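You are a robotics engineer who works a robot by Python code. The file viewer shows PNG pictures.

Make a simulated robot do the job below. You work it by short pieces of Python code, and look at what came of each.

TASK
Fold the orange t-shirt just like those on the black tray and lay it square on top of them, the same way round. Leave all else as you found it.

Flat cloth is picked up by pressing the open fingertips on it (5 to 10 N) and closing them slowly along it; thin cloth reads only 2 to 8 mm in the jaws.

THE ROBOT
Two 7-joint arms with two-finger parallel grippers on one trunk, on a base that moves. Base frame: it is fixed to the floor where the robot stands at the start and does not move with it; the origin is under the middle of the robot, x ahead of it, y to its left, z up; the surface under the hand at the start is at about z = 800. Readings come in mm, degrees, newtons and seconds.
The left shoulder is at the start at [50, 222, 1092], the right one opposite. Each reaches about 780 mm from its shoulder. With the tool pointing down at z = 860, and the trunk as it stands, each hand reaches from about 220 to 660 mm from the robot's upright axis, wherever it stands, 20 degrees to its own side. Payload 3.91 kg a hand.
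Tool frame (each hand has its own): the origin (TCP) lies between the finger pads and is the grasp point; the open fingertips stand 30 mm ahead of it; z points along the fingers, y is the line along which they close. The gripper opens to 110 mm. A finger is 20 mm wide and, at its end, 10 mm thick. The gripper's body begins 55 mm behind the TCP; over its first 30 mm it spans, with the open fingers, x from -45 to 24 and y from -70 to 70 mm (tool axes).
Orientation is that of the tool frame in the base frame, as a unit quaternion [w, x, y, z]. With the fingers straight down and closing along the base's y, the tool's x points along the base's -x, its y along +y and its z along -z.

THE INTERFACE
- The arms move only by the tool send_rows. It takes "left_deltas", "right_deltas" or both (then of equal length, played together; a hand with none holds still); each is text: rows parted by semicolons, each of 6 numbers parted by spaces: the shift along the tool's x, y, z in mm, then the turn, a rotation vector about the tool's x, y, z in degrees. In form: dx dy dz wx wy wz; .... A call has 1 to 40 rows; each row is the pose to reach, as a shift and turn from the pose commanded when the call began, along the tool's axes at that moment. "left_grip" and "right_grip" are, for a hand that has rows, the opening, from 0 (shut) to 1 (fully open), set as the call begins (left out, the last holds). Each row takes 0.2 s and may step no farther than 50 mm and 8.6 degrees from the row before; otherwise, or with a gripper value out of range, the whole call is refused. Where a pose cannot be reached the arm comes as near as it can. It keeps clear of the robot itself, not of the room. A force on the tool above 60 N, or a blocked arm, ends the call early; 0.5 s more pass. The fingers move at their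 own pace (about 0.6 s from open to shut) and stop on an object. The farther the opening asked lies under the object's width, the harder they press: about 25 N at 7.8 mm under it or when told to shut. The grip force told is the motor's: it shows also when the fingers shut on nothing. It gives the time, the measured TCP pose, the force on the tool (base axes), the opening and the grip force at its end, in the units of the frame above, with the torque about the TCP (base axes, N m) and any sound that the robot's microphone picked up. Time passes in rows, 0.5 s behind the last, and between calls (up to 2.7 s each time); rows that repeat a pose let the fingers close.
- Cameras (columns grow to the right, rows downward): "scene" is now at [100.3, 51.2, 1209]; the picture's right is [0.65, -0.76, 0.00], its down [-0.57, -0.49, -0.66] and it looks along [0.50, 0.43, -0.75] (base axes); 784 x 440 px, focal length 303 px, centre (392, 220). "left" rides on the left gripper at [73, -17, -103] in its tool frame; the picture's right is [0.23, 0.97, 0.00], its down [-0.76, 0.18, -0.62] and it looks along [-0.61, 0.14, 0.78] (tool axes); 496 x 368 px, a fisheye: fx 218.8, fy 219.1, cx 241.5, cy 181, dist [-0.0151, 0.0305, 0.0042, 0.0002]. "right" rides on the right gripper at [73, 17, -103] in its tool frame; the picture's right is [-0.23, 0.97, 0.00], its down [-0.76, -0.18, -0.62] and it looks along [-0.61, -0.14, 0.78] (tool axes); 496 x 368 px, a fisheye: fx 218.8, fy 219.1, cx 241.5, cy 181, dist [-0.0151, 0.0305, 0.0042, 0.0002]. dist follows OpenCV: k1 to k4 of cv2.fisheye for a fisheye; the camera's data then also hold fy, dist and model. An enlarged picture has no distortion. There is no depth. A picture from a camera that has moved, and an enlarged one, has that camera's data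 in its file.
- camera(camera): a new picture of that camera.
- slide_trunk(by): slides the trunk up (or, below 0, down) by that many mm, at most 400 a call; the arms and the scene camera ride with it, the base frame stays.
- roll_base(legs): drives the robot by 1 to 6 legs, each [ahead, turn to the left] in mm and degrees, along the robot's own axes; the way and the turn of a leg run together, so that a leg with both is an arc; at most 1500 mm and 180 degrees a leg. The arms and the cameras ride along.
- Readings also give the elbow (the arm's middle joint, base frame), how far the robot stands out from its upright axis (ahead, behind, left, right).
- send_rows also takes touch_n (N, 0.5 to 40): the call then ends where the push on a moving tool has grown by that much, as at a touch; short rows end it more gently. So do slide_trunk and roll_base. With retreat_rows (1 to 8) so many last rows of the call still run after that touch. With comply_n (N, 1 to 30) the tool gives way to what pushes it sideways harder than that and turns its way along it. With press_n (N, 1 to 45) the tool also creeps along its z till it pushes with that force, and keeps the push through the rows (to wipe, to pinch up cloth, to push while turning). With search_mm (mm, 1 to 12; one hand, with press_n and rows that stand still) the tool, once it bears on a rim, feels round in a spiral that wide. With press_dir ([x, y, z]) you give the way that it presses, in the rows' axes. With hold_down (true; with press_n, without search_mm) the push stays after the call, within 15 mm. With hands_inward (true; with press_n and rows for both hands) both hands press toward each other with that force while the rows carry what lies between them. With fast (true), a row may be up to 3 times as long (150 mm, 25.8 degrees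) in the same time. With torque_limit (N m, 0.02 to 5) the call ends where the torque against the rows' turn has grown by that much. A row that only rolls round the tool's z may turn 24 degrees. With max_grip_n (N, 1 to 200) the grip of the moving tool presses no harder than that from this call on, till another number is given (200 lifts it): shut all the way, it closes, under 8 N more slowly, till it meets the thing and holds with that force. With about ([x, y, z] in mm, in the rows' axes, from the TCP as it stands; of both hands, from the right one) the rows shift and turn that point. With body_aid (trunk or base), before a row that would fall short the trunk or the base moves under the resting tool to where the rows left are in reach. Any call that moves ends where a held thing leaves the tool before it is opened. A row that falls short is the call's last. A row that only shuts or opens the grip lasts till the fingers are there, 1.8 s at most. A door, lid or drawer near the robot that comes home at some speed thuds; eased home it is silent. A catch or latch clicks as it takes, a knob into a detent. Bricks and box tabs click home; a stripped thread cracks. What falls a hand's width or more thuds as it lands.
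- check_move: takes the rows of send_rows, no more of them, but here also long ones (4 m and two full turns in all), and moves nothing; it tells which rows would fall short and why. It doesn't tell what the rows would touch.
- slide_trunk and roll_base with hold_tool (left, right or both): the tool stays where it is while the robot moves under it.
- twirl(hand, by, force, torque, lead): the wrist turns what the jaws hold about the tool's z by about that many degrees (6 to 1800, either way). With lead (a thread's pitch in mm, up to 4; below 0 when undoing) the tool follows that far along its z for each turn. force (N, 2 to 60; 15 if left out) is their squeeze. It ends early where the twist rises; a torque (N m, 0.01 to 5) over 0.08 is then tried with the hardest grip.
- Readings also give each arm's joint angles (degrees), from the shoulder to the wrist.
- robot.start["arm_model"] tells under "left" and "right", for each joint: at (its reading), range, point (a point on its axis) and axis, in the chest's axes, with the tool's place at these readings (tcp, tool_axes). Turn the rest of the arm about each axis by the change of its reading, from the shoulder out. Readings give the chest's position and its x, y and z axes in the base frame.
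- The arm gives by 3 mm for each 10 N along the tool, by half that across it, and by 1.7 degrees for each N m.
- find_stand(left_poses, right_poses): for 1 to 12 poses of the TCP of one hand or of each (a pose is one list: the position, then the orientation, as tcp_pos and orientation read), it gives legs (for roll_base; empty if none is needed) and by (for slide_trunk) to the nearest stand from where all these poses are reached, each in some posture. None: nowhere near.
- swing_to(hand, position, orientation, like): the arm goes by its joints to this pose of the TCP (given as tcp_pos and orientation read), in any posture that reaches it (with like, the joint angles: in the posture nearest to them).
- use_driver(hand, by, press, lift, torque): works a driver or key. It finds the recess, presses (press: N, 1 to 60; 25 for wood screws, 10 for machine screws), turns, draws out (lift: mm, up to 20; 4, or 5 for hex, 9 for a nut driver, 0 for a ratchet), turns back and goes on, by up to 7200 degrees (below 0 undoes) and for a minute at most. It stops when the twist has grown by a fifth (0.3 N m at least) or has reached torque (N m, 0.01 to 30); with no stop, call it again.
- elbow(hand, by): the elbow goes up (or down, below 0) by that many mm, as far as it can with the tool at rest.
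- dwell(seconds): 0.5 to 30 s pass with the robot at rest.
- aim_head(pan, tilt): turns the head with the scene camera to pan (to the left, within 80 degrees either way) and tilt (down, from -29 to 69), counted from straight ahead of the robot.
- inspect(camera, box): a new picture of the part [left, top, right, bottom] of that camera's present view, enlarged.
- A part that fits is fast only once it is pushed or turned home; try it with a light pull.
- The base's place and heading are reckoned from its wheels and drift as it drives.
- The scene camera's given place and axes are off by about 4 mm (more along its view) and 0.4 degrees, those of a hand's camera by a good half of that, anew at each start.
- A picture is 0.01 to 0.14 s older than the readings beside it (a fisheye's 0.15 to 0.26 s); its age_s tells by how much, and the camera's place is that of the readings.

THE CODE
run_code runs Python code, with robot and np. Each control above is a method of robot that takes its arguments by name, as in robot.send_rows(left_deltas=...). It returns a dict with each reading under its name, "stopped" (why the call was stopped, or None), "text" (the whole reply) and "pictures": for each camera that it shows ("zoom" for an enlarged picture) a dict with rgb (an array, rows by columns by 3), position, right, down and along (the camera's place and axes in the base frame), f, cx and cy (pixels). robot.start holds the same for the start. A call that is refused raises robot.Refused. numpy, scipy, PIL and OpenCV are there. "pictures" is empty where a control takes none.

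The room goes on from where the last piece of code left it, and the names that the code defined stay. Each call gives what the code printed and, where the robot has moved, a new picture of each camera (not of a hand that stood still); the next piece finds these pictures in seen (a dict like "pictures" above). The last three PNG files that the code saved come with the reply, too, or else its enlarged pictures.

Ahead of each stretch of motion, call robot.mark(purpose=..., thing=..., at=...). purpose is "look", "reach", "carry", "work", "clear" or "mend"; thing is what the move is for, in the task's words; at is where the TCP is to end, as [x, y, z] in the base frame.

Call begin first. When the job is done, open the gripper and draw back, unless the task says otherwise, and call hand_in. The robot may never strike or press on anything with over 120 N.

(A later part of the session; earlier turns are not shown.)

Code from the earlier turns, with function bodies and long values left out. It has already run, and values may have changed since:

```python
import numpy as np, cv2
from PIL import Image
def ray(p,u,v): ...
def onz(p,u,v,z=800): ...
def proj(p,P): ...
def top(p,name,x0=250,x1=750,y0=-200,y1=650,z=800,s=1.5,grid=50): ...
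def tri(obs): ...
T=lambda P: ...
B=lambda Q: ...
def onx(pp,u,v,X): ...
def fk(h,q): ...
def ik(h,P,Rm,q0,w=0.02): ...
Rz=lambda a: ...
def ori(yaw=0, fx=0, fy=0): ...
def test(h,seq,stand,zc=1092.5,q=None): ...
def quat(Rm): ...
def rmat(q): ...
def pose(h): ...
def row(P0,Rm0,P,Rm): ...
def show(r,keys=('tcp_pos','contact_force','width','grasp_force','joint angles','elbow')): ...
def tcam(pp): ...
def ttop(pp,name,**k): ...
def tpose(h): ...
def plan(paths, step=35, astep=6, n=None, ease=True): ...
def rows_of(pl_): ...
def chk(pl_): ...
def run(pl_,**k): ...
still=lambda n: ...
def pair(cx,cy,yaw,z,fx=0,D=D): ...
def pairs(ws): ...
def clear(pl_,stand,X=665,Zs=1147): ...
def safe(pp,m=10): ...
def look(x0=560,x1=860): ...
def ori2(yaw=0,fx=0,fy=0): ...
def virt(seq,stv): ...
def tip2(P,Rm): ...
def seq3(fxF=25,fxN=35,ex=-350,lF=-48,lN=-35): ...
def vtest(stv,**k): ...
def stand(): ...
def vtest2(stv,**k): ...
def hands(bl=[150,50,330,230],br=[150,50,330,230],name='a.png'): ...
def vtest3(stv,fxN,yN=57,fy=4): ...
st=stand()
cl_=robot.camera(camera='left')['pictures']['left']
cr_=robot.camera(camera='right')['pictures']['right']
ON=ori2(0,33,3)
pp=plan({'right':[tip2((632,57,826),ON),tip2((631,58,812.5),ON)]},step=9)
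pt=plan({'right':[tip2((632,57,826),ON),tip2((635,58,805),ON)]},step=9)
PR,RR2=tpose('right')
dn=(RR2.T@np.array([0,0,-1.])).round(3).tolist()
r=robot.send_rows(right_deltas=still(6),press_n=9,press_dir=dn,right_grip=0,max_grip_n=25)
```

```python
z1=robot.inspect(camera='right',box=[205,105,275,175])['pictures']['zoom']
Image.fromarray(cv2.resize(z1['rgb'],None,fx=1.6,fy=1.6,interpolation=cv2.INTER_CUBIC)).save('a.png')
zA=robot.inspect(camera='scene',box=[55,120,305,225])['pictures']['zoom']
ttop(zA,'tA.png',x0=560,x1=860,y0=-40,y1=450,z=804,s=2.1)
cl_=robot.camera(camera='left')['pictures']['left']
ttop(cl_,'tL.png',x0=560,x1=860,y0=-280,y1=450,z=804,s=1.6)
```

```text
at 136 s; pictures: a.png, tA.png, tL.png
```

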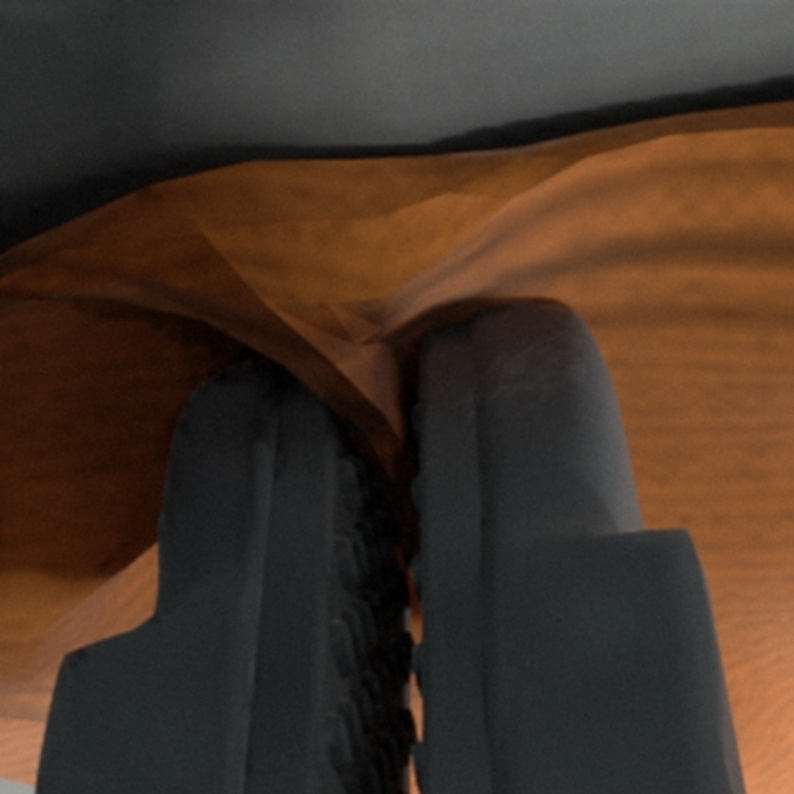

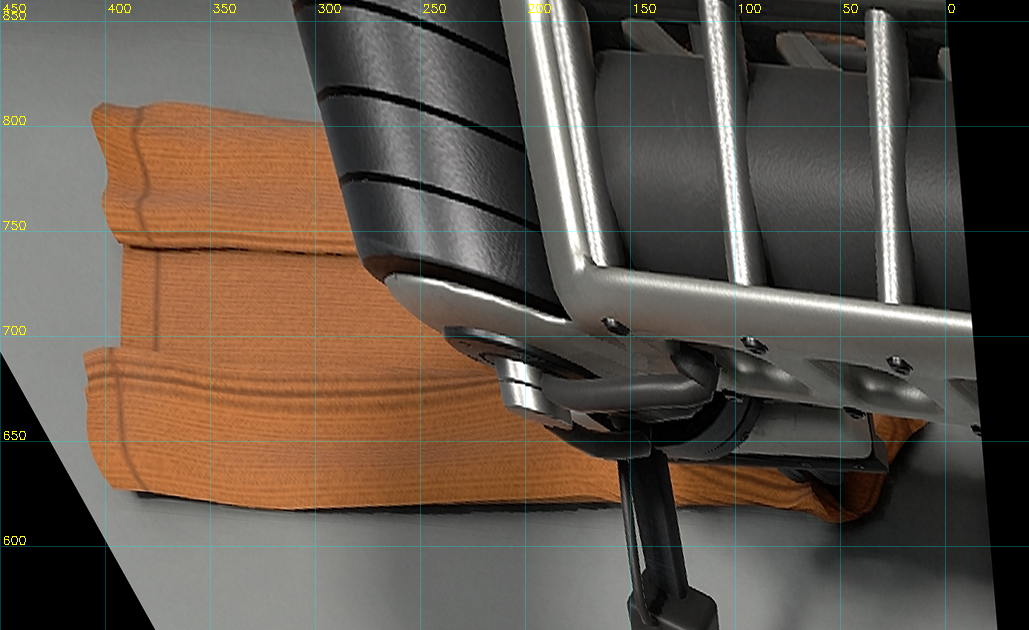

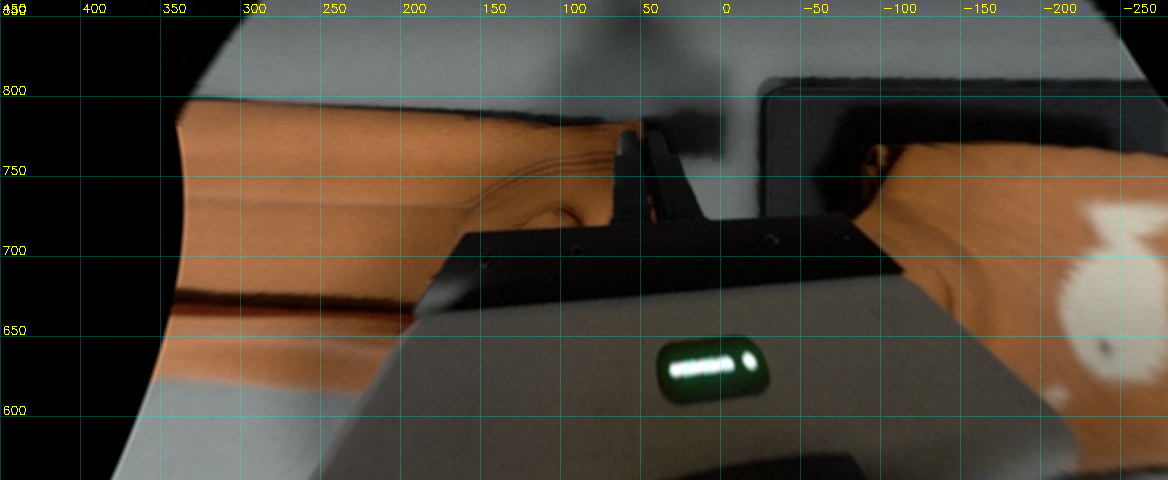

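```python
def tips():
    return [tpose(h)[0]+30*tpose(h)[1][:,2] for h in ('left','right')]
print(np.round(tips(),1))
def duo(ws,off=7,sp=138):
    return {'left':[tip2((x,y,z),ori2(-180,25,a_)) for x,y,z,a_,b_ in ws],'right':[tip2((x-sp,y+off,z),ori2(0,33,b_)) for x,y,z,a_,b_ in ws]}
W3=[(770,42,835,5,3),(765,5,868,-2,-2),(757,-55,887,-14,-11),(751,-170,913,-33,-24),(752,-300,940,-46,-34)]
print(safe(plan(duo(W3),step=24,astep=4)))
pp=plan(duo(W3[:3]),step=20,astep=4)
if safe(pp):
    robot.mark(purpose='carry',thing='orange t-shirt, onto the stack',at=B(duo(W3)['left'][-1][0]).tolist())
    r=run(pp,left_grip=0,right_grip=0)
    hands(bl=[60,20,340,300],br=[130,20,410,300])
```

```text
[[772.   49.6 808. ]
 [633.7  59.1 809.1]]
20 rows: every row is in reach
{'left': 18, 'right': 102}
True
9 rows: every row is in reach
{'left': 20, 'right': 136}
stopped: None t 138.8 base [133.3, -117.6, 8.1] chest [131.6, -117.5, 1095.9]
left T [744.6 -48.1 912.2] F [0.1, -0.1, -0.5] w 3.9 g 24.8 q [  92.   23.  -97.   67.   85.  -58. -129.] elb [ 447.  181. 1104.]
right T [602. -45. 909.] F [0.8, -1.2, 2.1] w 2.3 g 25.3 q [  87.   -8.  -92.   77. -126.   95.  -99.] elb [ 453. -297. 1079.]
["left joints allow a turn about the tool's z of: [40.0, -300.0]", "right joints allow a turn about the tool's z of: [290.0, -80.0]", 'stops so far: 2']
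at 139 s; pictures: scene, right, left, a.png
```

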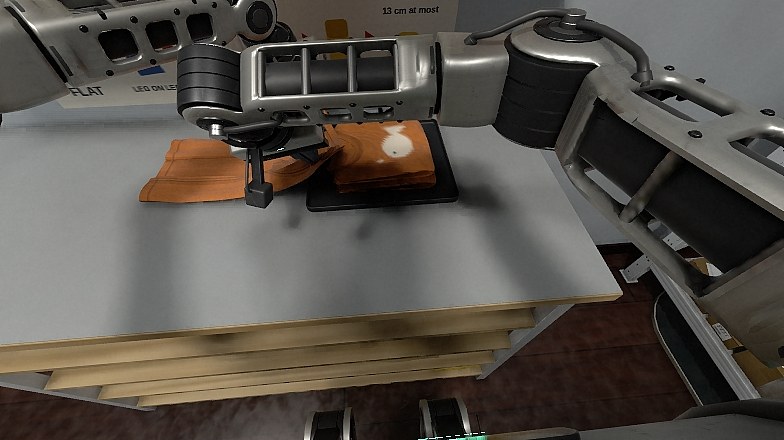

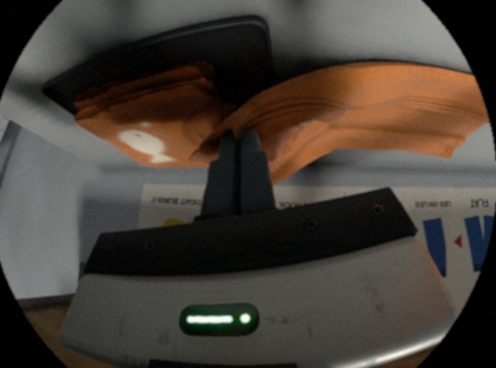

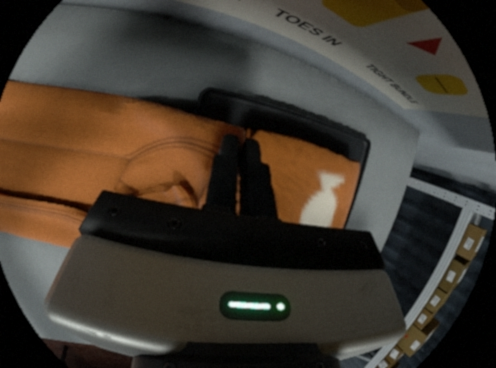

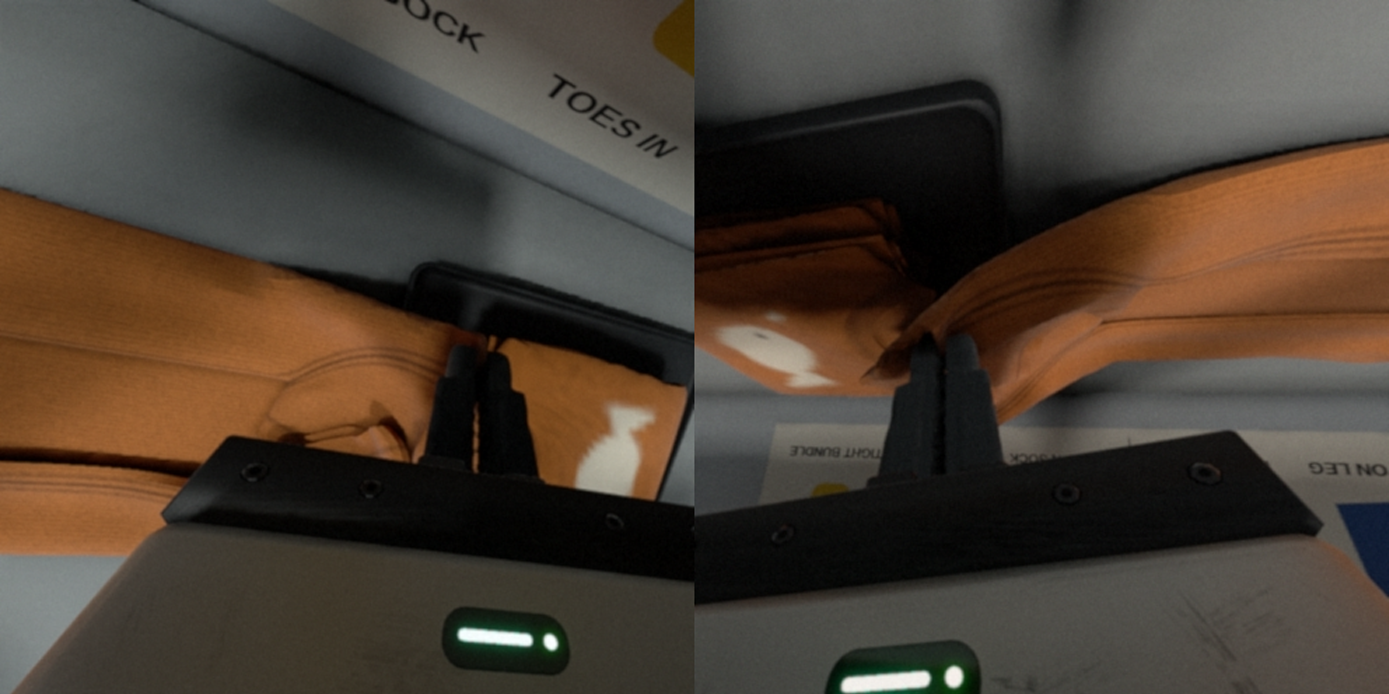

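```python
pp=plan(duo(W3[3:]),step=20,astep=4)
def lookS(name='tA.png',z=840,box=[250,90,560,240]):
    zA=robot.inspect(camera='scene',box=box)['pictures']['zoom']
    Image.fromarray(zA['rgb']).save('s.png')
    cl_=robot.camera(camera='left')['pictures']['left']
    Image.fromarray(np.vstack([ttop(q,None,x0=560,x1=830,y0=-400,y1=80,z=z,s=1.9) for q in (zA,cl_)])).save(name)
    return zA,cl_
if safe(pp):
    r=run(pp);_=lookS()
```

```text
15 rows: every row is in reach
{'left': 19, 'right': 102}
stopped: None t 142.4 base [133.3, -117.6, 8.1] chest [131.6, -117.3, 1095.8]
left T [ 739.2 -281.1  958.9] F [-0.4, 1.5, -0.8] w 3.7 g 25.1 q [  86.   -2.  -85.   48.   91.  -41. -122.] elb [ 460.   52. 1075.]
right T [ 599.3 -279.   961. ] F [-0.2, -2.0, 1.4] w 2.3 g 24.3 q [ 104.   24. -106.  109. -119.  102. -109.] elb [ 433. -465. 1158.]
["left joints allow a turn about the tool's z of: [50.0, -300.0]", "right joints allow a turn about the tool's z of: [290.0, -70.0]", 'stops so far: 2']
at 143 s; pictures: scene, right, left, s.png, tA.png
```

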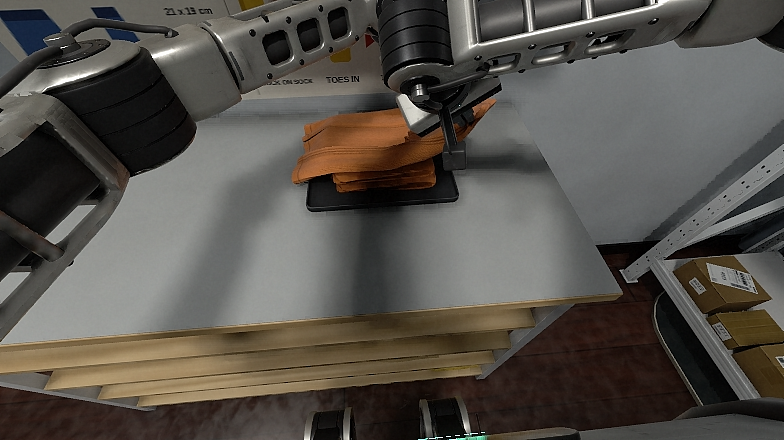

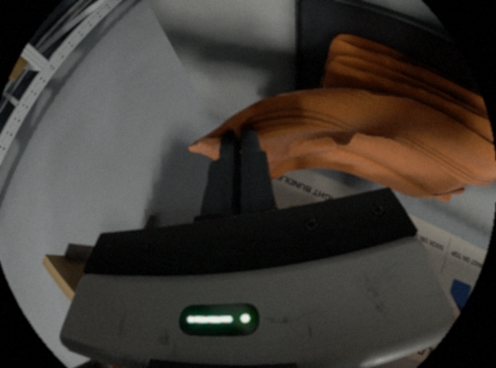

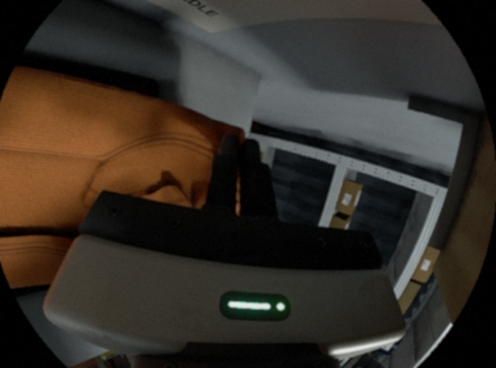

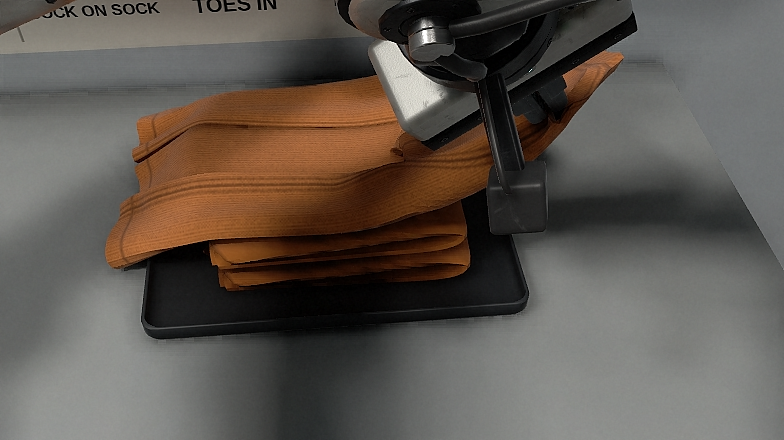

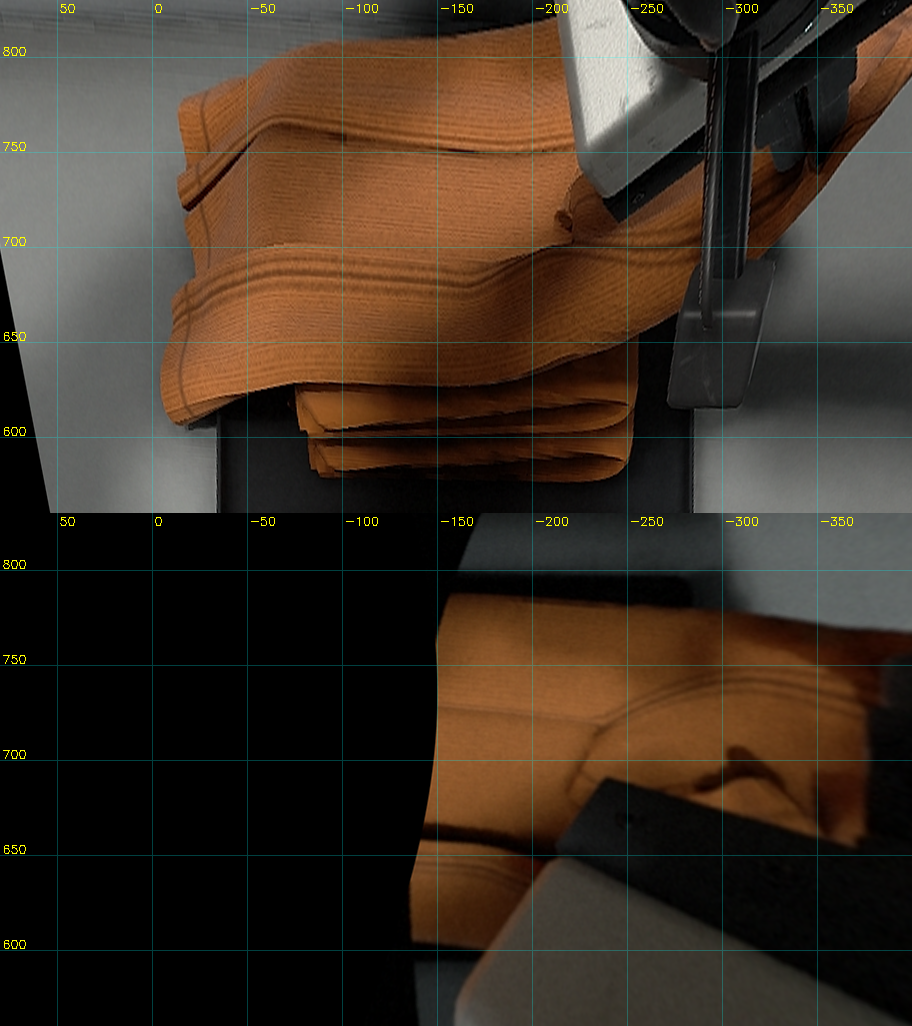

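```python
pp=plan(duo([(742,-340,945,-50,-38)],off=0),step=10,astep=3)
print(safe(plan(duo([(742,-340,945,-50,-38),(742,-372,950,-54,-42)],off=0),step=12,astep=3)))
if safe(pp):
    r=run(pp);zA,cl_=lookS()
```

```text
8 rows: every row is in reach
{'left': 24, 'right': 102}
True
6 rows: every row is in reach
{'left': 23, 'right': 101}
stopped: None t 144.3 base [133.3, -117.6, 8.1] chest [131.6, -117.5, 1095.5]
left T [ 729.3 -319.1  962.7] F [0.6, 1.6, -0.6] w 3.7 g 25.1 q [  84.   -7.  -83.   45.   90.  -37. -121.] elb [ 456.   27. 1069.]
right T [ 586.9 -324.5  964.7] F [0.6, -0.8, 2.0] w 2.3 g 25.1 q [ 109.   30. -113.  115. -120.  101. -109.] elb [ 415. -492. 1176.]
["left joints allow a turn about the tool's z of: [50.0, -290.0]", "right joints allow a turn about the tool's z of: [290.0, -70.0]", 'stops so far: 2']
at 145 s; pictures: scene, right, left, s.png, tA.png
```

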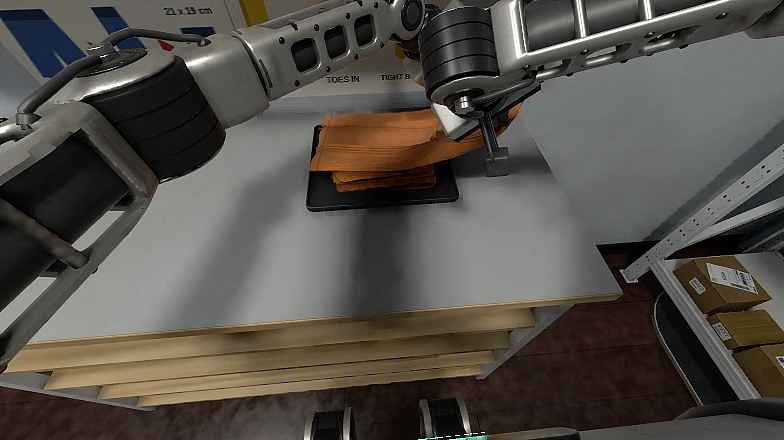

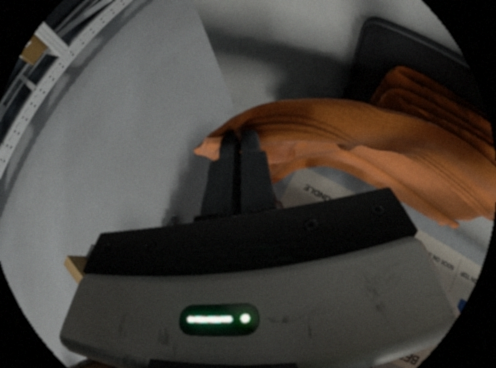

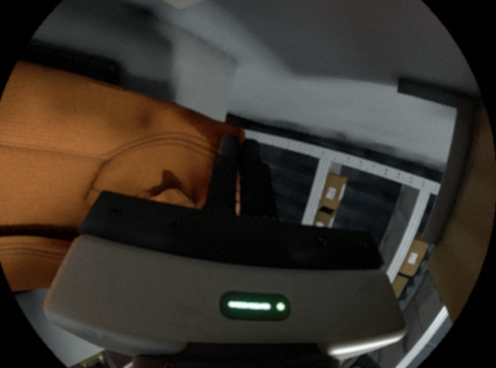

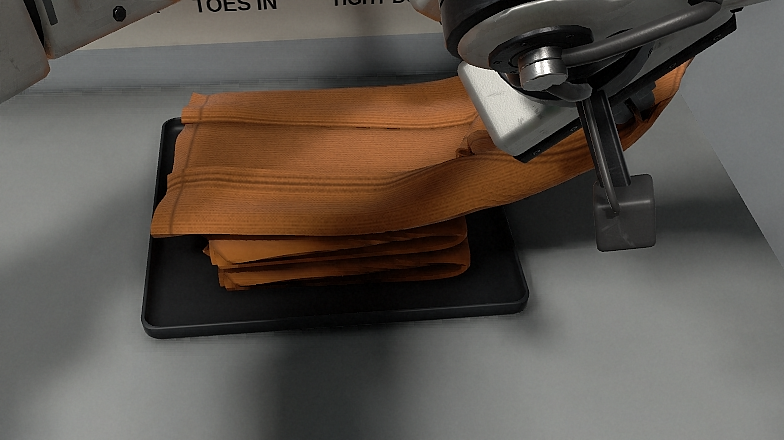

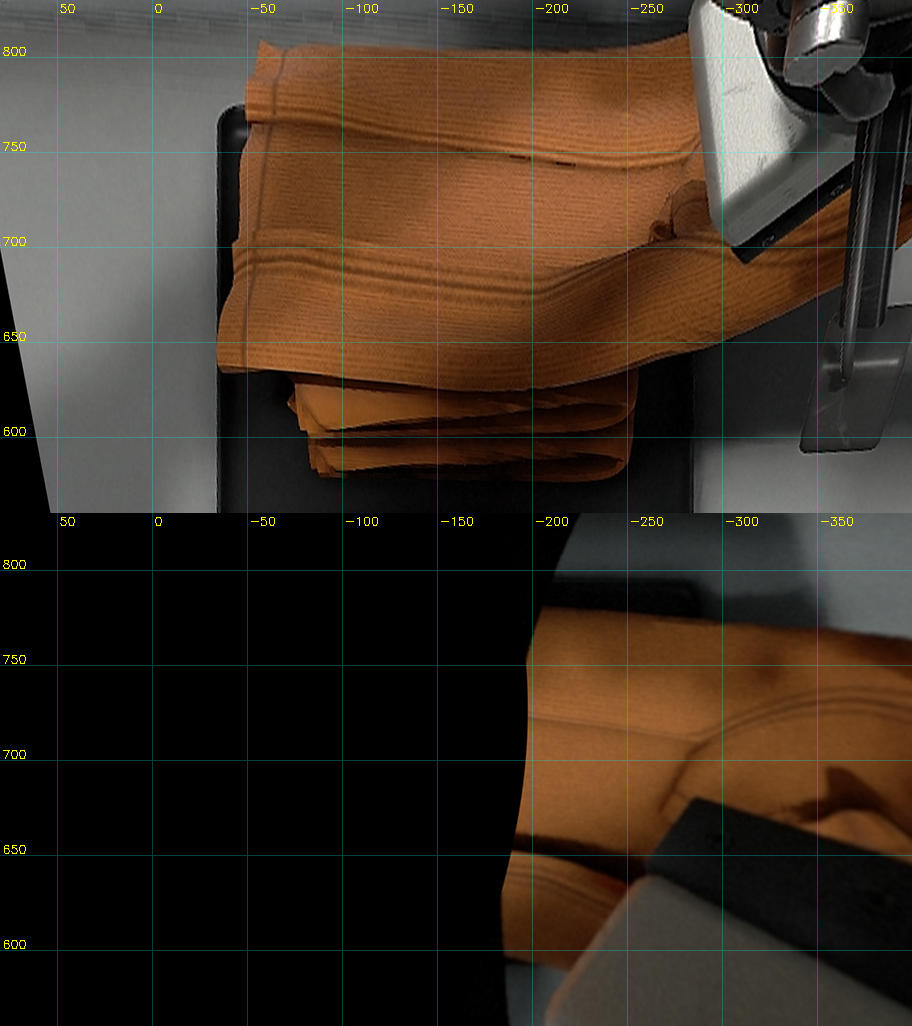

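```python
pp=plan(duo([(741,-356,947,-52,-41)],off=-20),step=7,astep=3)
if safe(pp):
    r=run(pp);zA,cl_=lookS()
```

```text
6 rows: every row is in reach
{'left': 30, 'right': 107}
stopped: None t 146.2 base [133.3, -117.6, 8.1] chest [131.6, -117.7, 1095.5]
left T [ 728.6 -334.5  963.8] F [-0.8, 1.3, 0.4] w 3.7 g 25.1 q [  84.  -10.  -82.   41.   91.  -37. -123.] elb [ 452.   12. 1067.]
right T [ 586.5 -359.6  965.4] F [0.6, -0.1, 3.0] w 2.3 g 24.8 q [ 111.   36. -115.  118. -123.  100. -113.] elb [ 400. -518. 1176.]
["left joints allow a turn about the tool's z of: [50.0, -300.0]", "right joints allow a turn about the tool's z of: [290.0, -70.0]", 'stops so far: 2']
at 147 s; pictures: scene, right, left, s.png, tA.png
```

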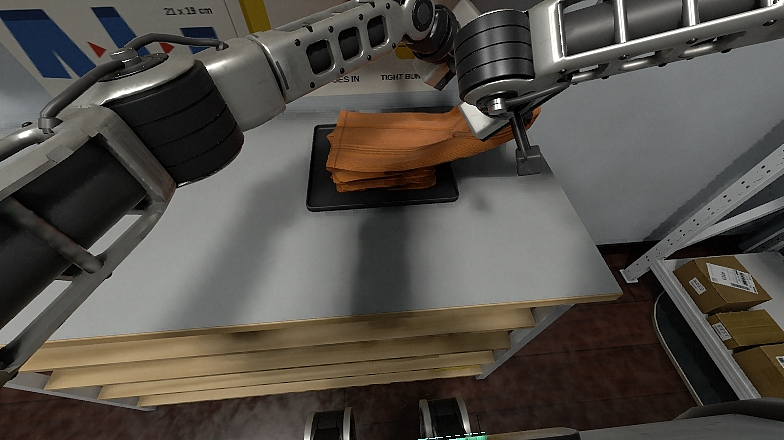

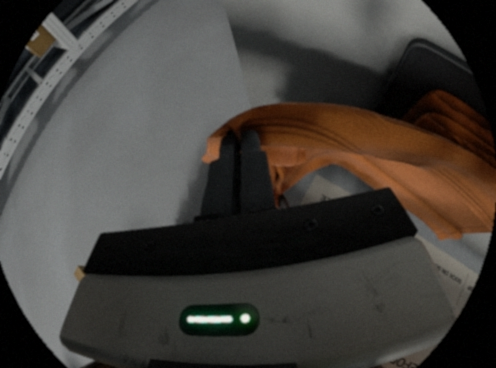

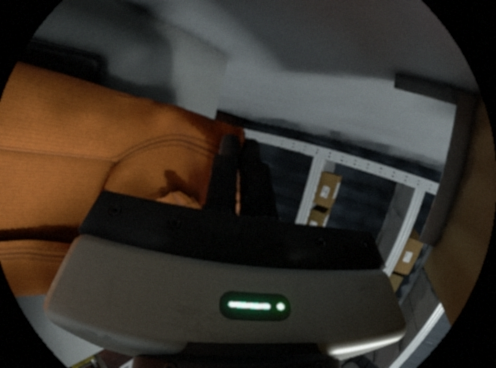

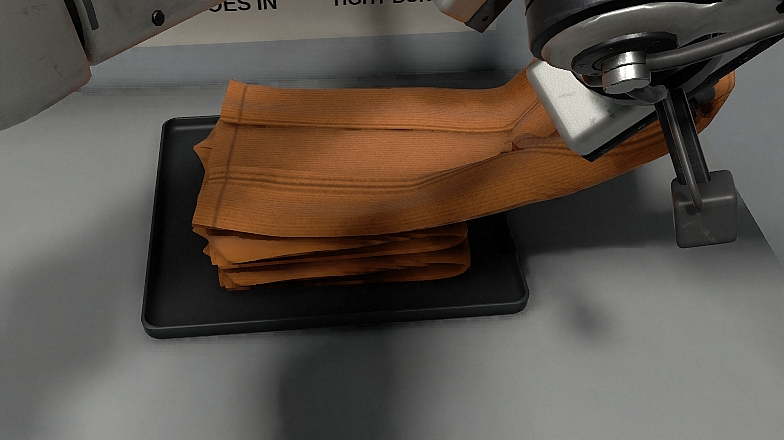

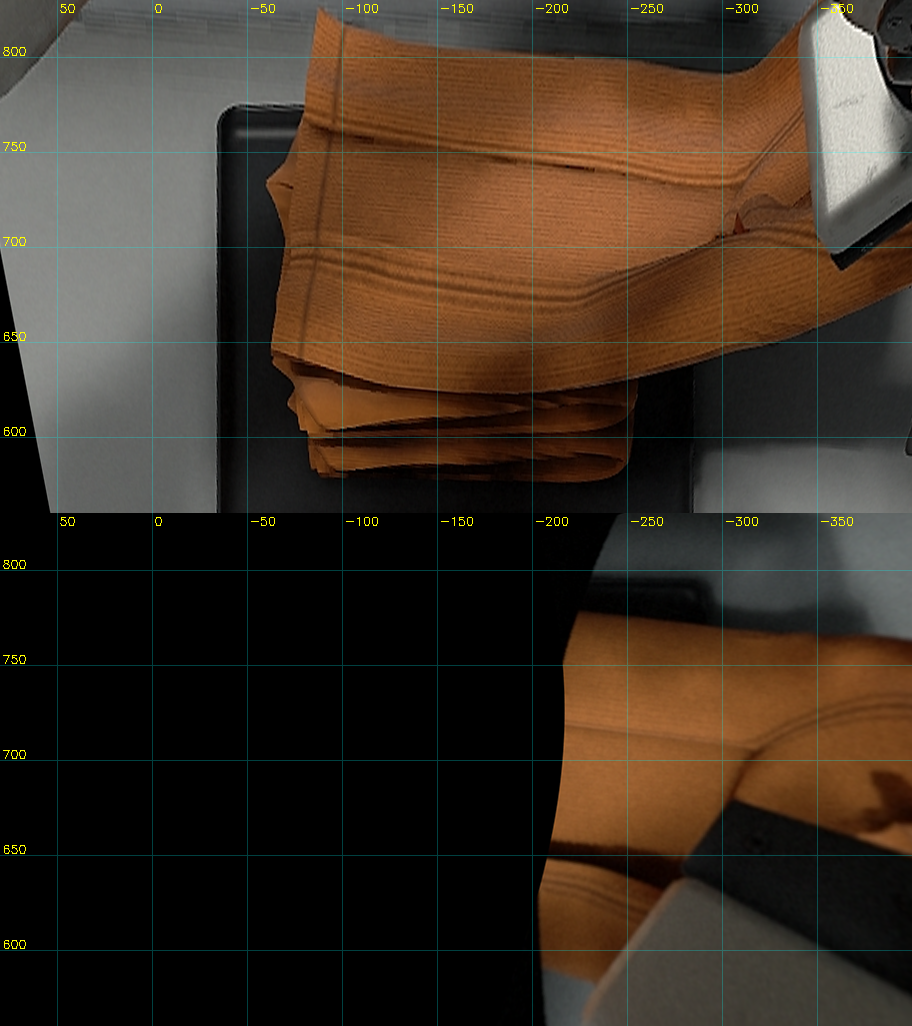

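```python
def duo2(ws,sp=138):
    return {'left':[tip2((x,y,z),ori2(-180,25,a_)) for x,y,z,a_,b_,o_ in ws],'right':[tip2((x-sp,y+o_,z),ori2(0,33,b_)) for x,y,z,a_,b_,o_ in ws]}
W4=[(752,-305,953,-52,-46,-8),(762,-240,953,-51,-49,-2),(766,-195,932,-49,-48,0),(767,-140,887,-45,-45,0),(767,-114,862,-42,-42,0)]
print(safe(plan(duo2(W4),step=16,astep=3)))
pp=plan(duo2(W4[:3]),step=16,astep=3)
if safe(pp):
    robot.mark(purpose='work',thing='orange t-shirt, fold in half on the stack',at=B(duo2(W4)['left'][-1][0]).tolist())
    r=run(pp);zA=robot.inspect(camera='scene',box=[290,90,530,225])['pictures']['zoom'];Image.fromarray(zA['rgb']).save('s.png')
    hands(bl=[60,20,340,300],br=[110,20,390,300])
```

```text
23 rows: every row is in reach
{'left': 22, 'right': 91}
True
15 rows: every row is in reach
{'left': 22, 'right': 92}
stopped: None t 150.1 base [133.3, -117.6, 8.1] chest [131.6, -117.5, 1095.5]
left T [ 752.7 -174.5  948.9] F [0.9, 0.7, 0.1] w 3.7 g 24.6 q [  81.   16.  -80.   61.   95.  -40. -130.] elb [ 454.  146. 1054.]
right T [ 612.7 -175.6  948.9] F [1.6, -2.5, 2.1] w 2.3 g 24.4 q [ 108.   -6. -119.   84. -107.  102. -110.] elb [ 444. -308. 1179.]
["left joints allow a turn about the tool's z of: [40.0, -330.0]", "right joints allow a turn about the tool's z of: [280.0, -60.0]", 'stops so far: 2']
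at 150 s; pictures: scene, right, left, s.png, a.png
```

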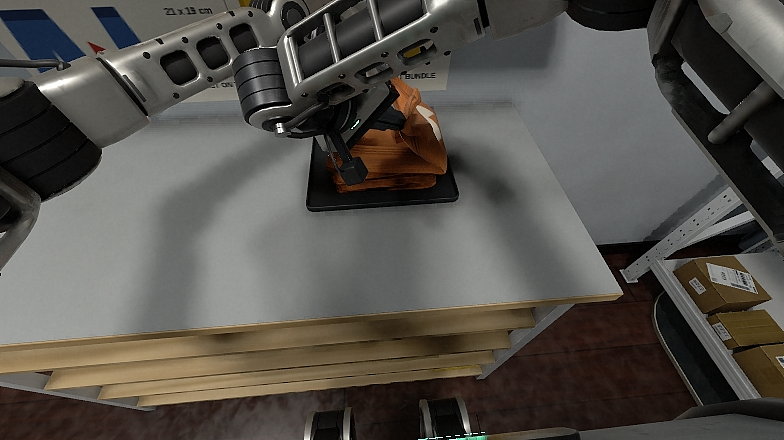

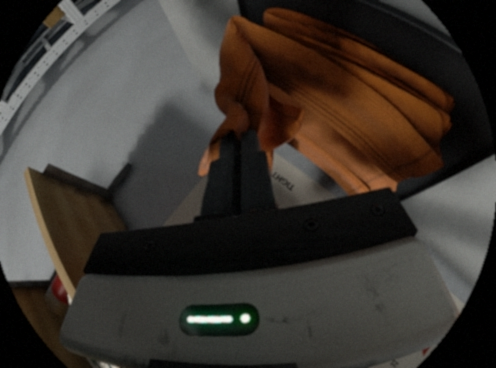

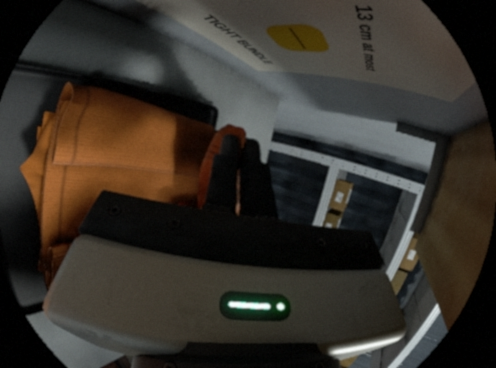

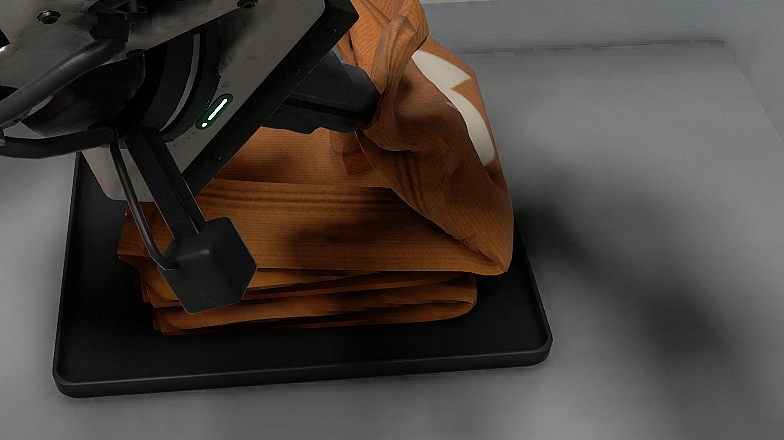

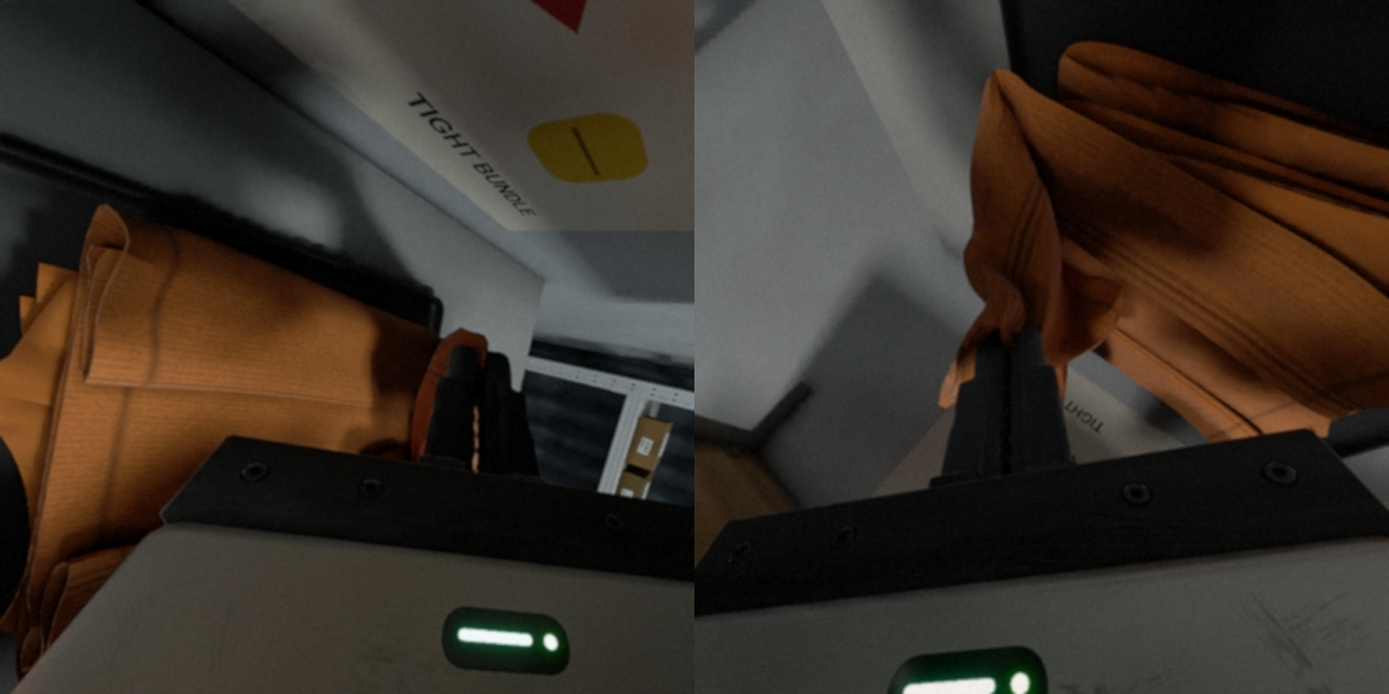

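```python
Image.fromarray(np.hstack([ttop(q,None,x0=560,x1=830,y0=-320,y1=-20,z=843,s=2.2) for q in (zA,seen['left'])])).save('tA.png')
zr=robot.inspect(camera='right',box=[200,0,400,200])['pictures']['zoom']
Image.fromarray(zr['rgb']).save('r.png')
print(T(tri([(zA,505,272),(seen['right'],234,15.5)])[0]),T(tri([(zA,470,305),(seen['right'],268,10)])[0]))
```

```text
[ 593.10047575 -265.39756153  851.2       ] [ 597.79737572 -250.51975488  824.1       ]
at 150 s; pictures: tA.png, r.png
```

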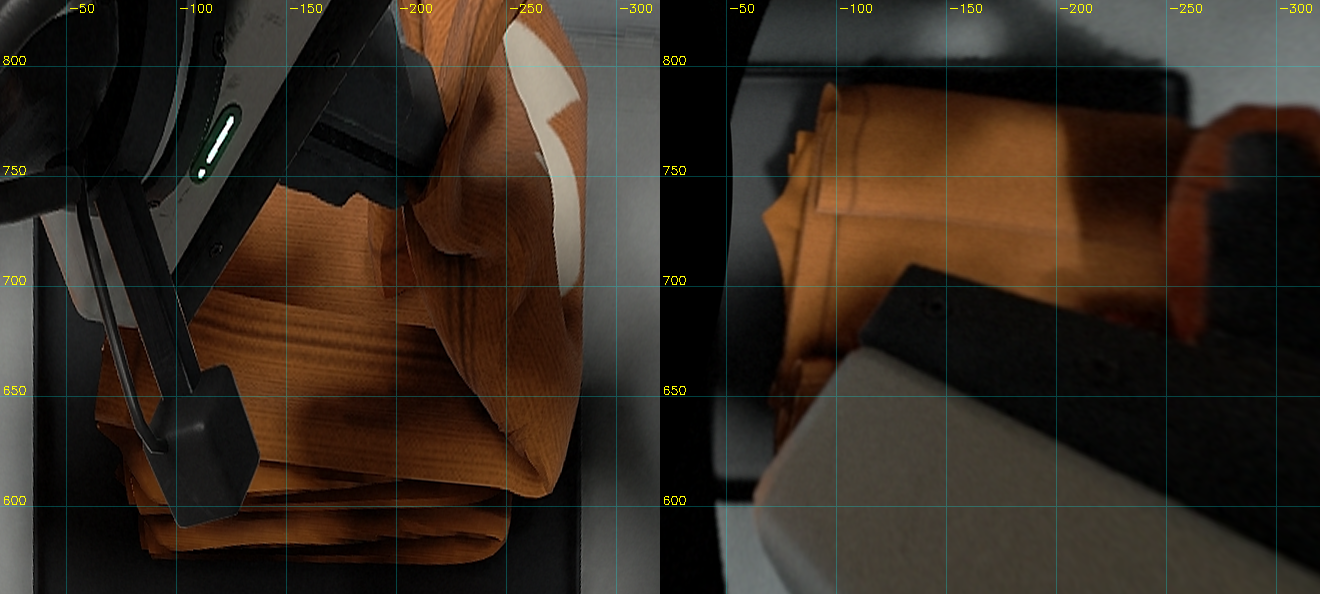

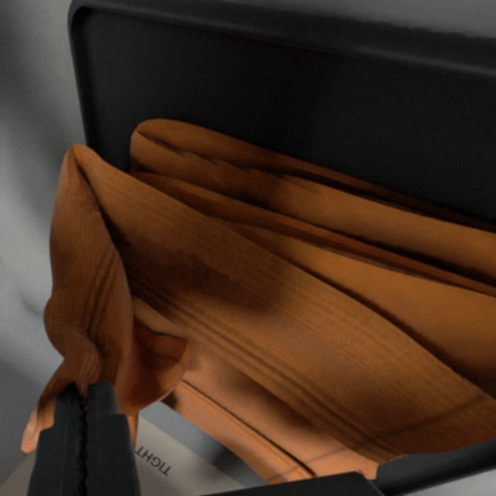

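```python
def lookF():
    zA=robot.inspect(camera='scene',box=[295,95,475,215])['pictures']['zoom']
    Image.fromarray(zA['rgb']).save('s.png')
    cl_=robot.camera(camera='left')['pictures']['left']
    Image.fromarray(np.hstack([ttop(q,None,x0=560,x1=840,y0=-320,y1=-20,z=852,s=2.2) for q in (zA,cl_)])).save('tA.png')
    hands(bl=[90,20,330,260],br=[130,0,370,240])
    return zA
pp=plan(duo2([(767,-160,903,-46,-46,0),(767,-132,876,-43,-43,-2)]),step=11,astep=3)
if safe(pp):
    r=run(pp);zA=lookF()
```

```text
9 rows: every row is in reach
{'left': 43, 'right': 102}
stopped: None t 152.3 base [133.3, -117.6, 8.1] chest [131.6, -117.5, 1095.3]
left T [ 754.8 -112.8  895.5] F [-0.3, -0.3, 0.7] w 3.7 g 25.2 q [  78.   22.  -83.   62.   97.  -41. -138.] elb [ 443.  177. 1038.]
right T [ 612.6 -117.8  894.4] F [1.5, -2.4, 3.5] w 2.3 g 25.3 q [ 100.  -16. -120.   71. -109.   98. -107.] elb [ 441. -260. 1134.]
["left joints allow a turn about the tool's z of: [30.0, -340.0]", "right joints allow a turn about the tool's z of: [290.0, -60.0]", 'stops so far: 2']
at 152 s; pictures: scene, right, left, s.png, tA.png, a.png
```

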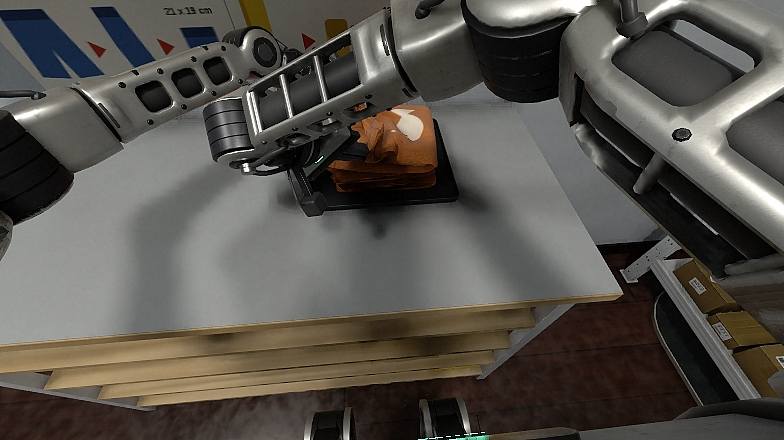

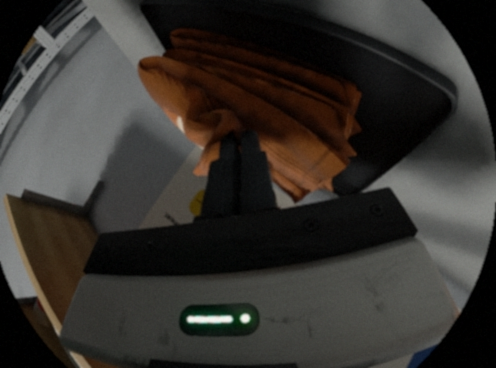

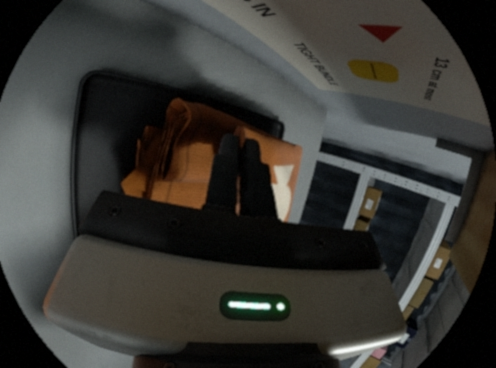

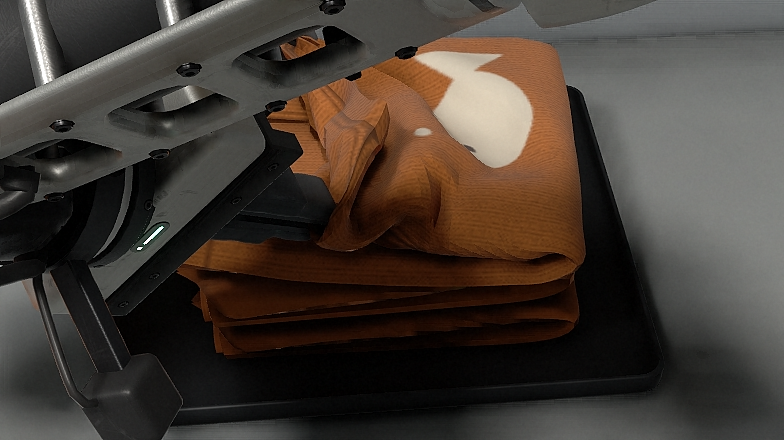

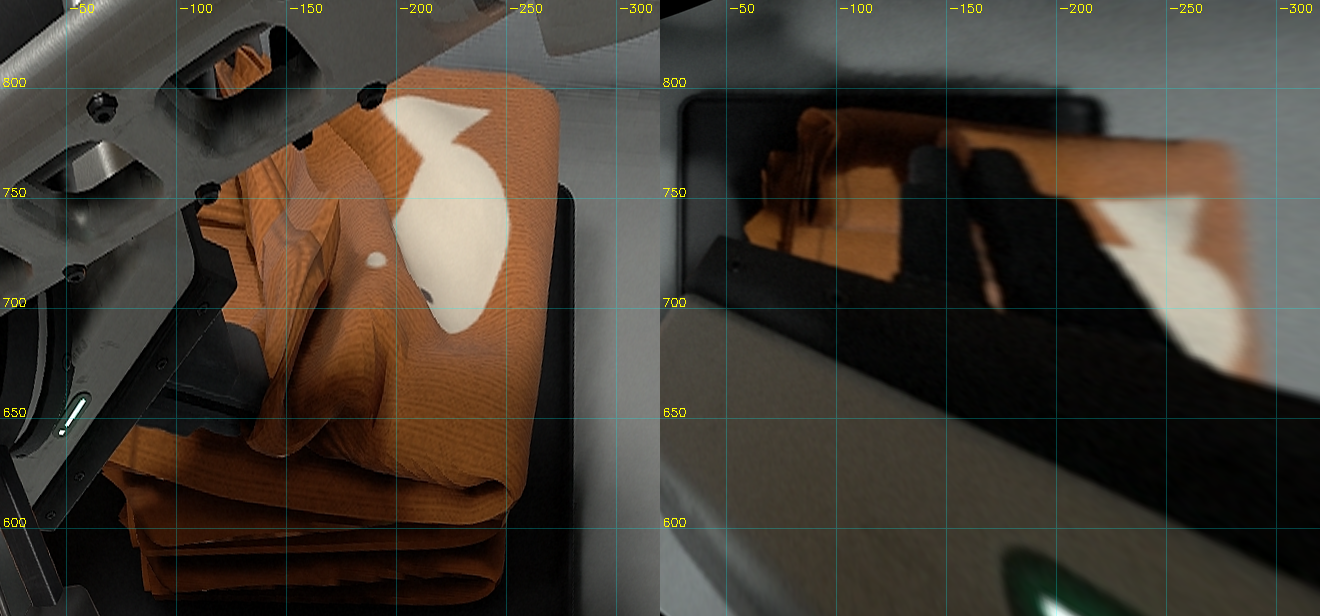

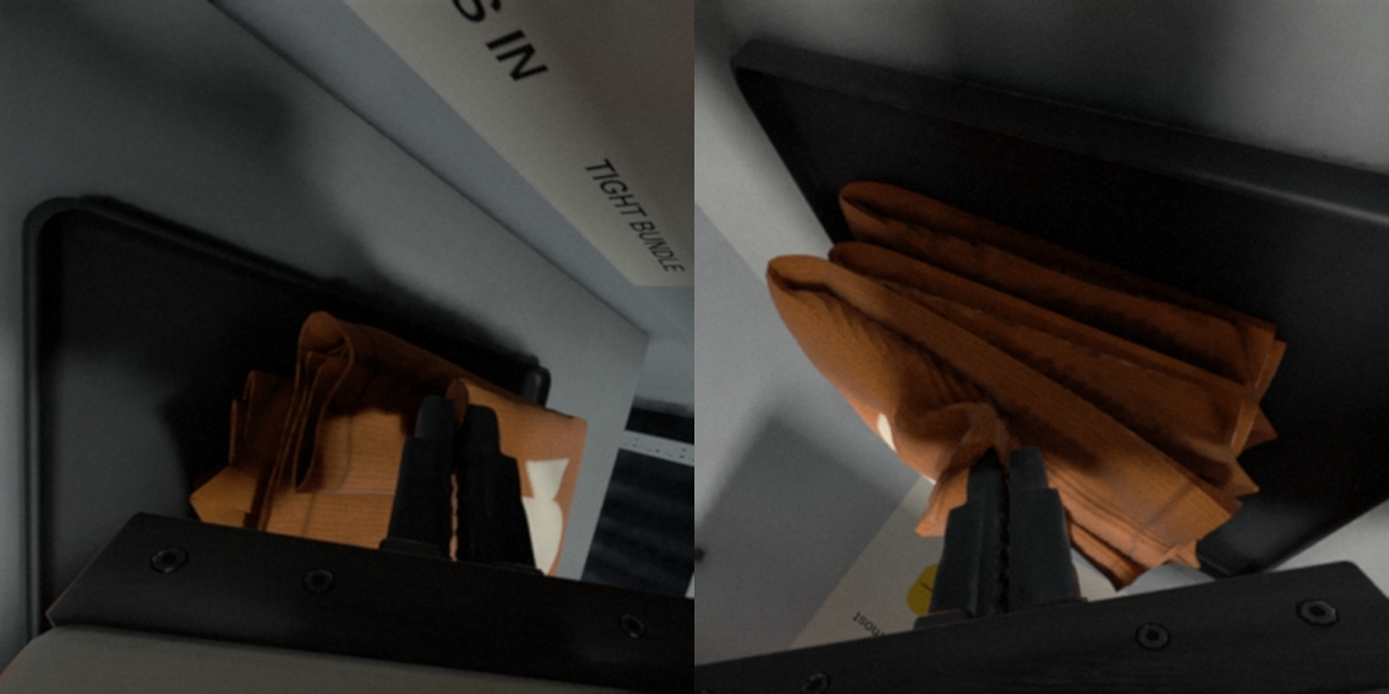

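```python
pp=plan(duo2([(759,-111,866,-42,-42,-6)],sp=140),step=7,astep=3)
if safe(pp):
    r=run(pp);zA=lookF()
```

```text
5 rows: every row is in reach
{'left': 81, 'right': 142}
stopped: None t 153.6 base [133.3, -117.6, 8.1] chest [131.5, -117.5, 1095.3]
left T [746.4 -93.4 886.8] F [0.6, -0.8, 0.8] w 3.9 g 25.2 q [  77.   25.  -83.   66.   95.  -41. -137.] elb [ 437.  194. 1036.]
right T [602.7 -99.3 884.9] F [1.1, -3.4, 3.2] w 2.3 g 25.0 q [  98.  -19. -120.   69. -109.   98. -105.] elb [ 438. -248. 1126.]
["left joints allow a turn about the tool's z of: [30.0, -340.0]", "right joints allow a turn about the tool's z of: [290.0, -60.0]", 'stops so far: 2']
at 154 s; pictures: scene, right, left, s.png, tA.png, a.png
```

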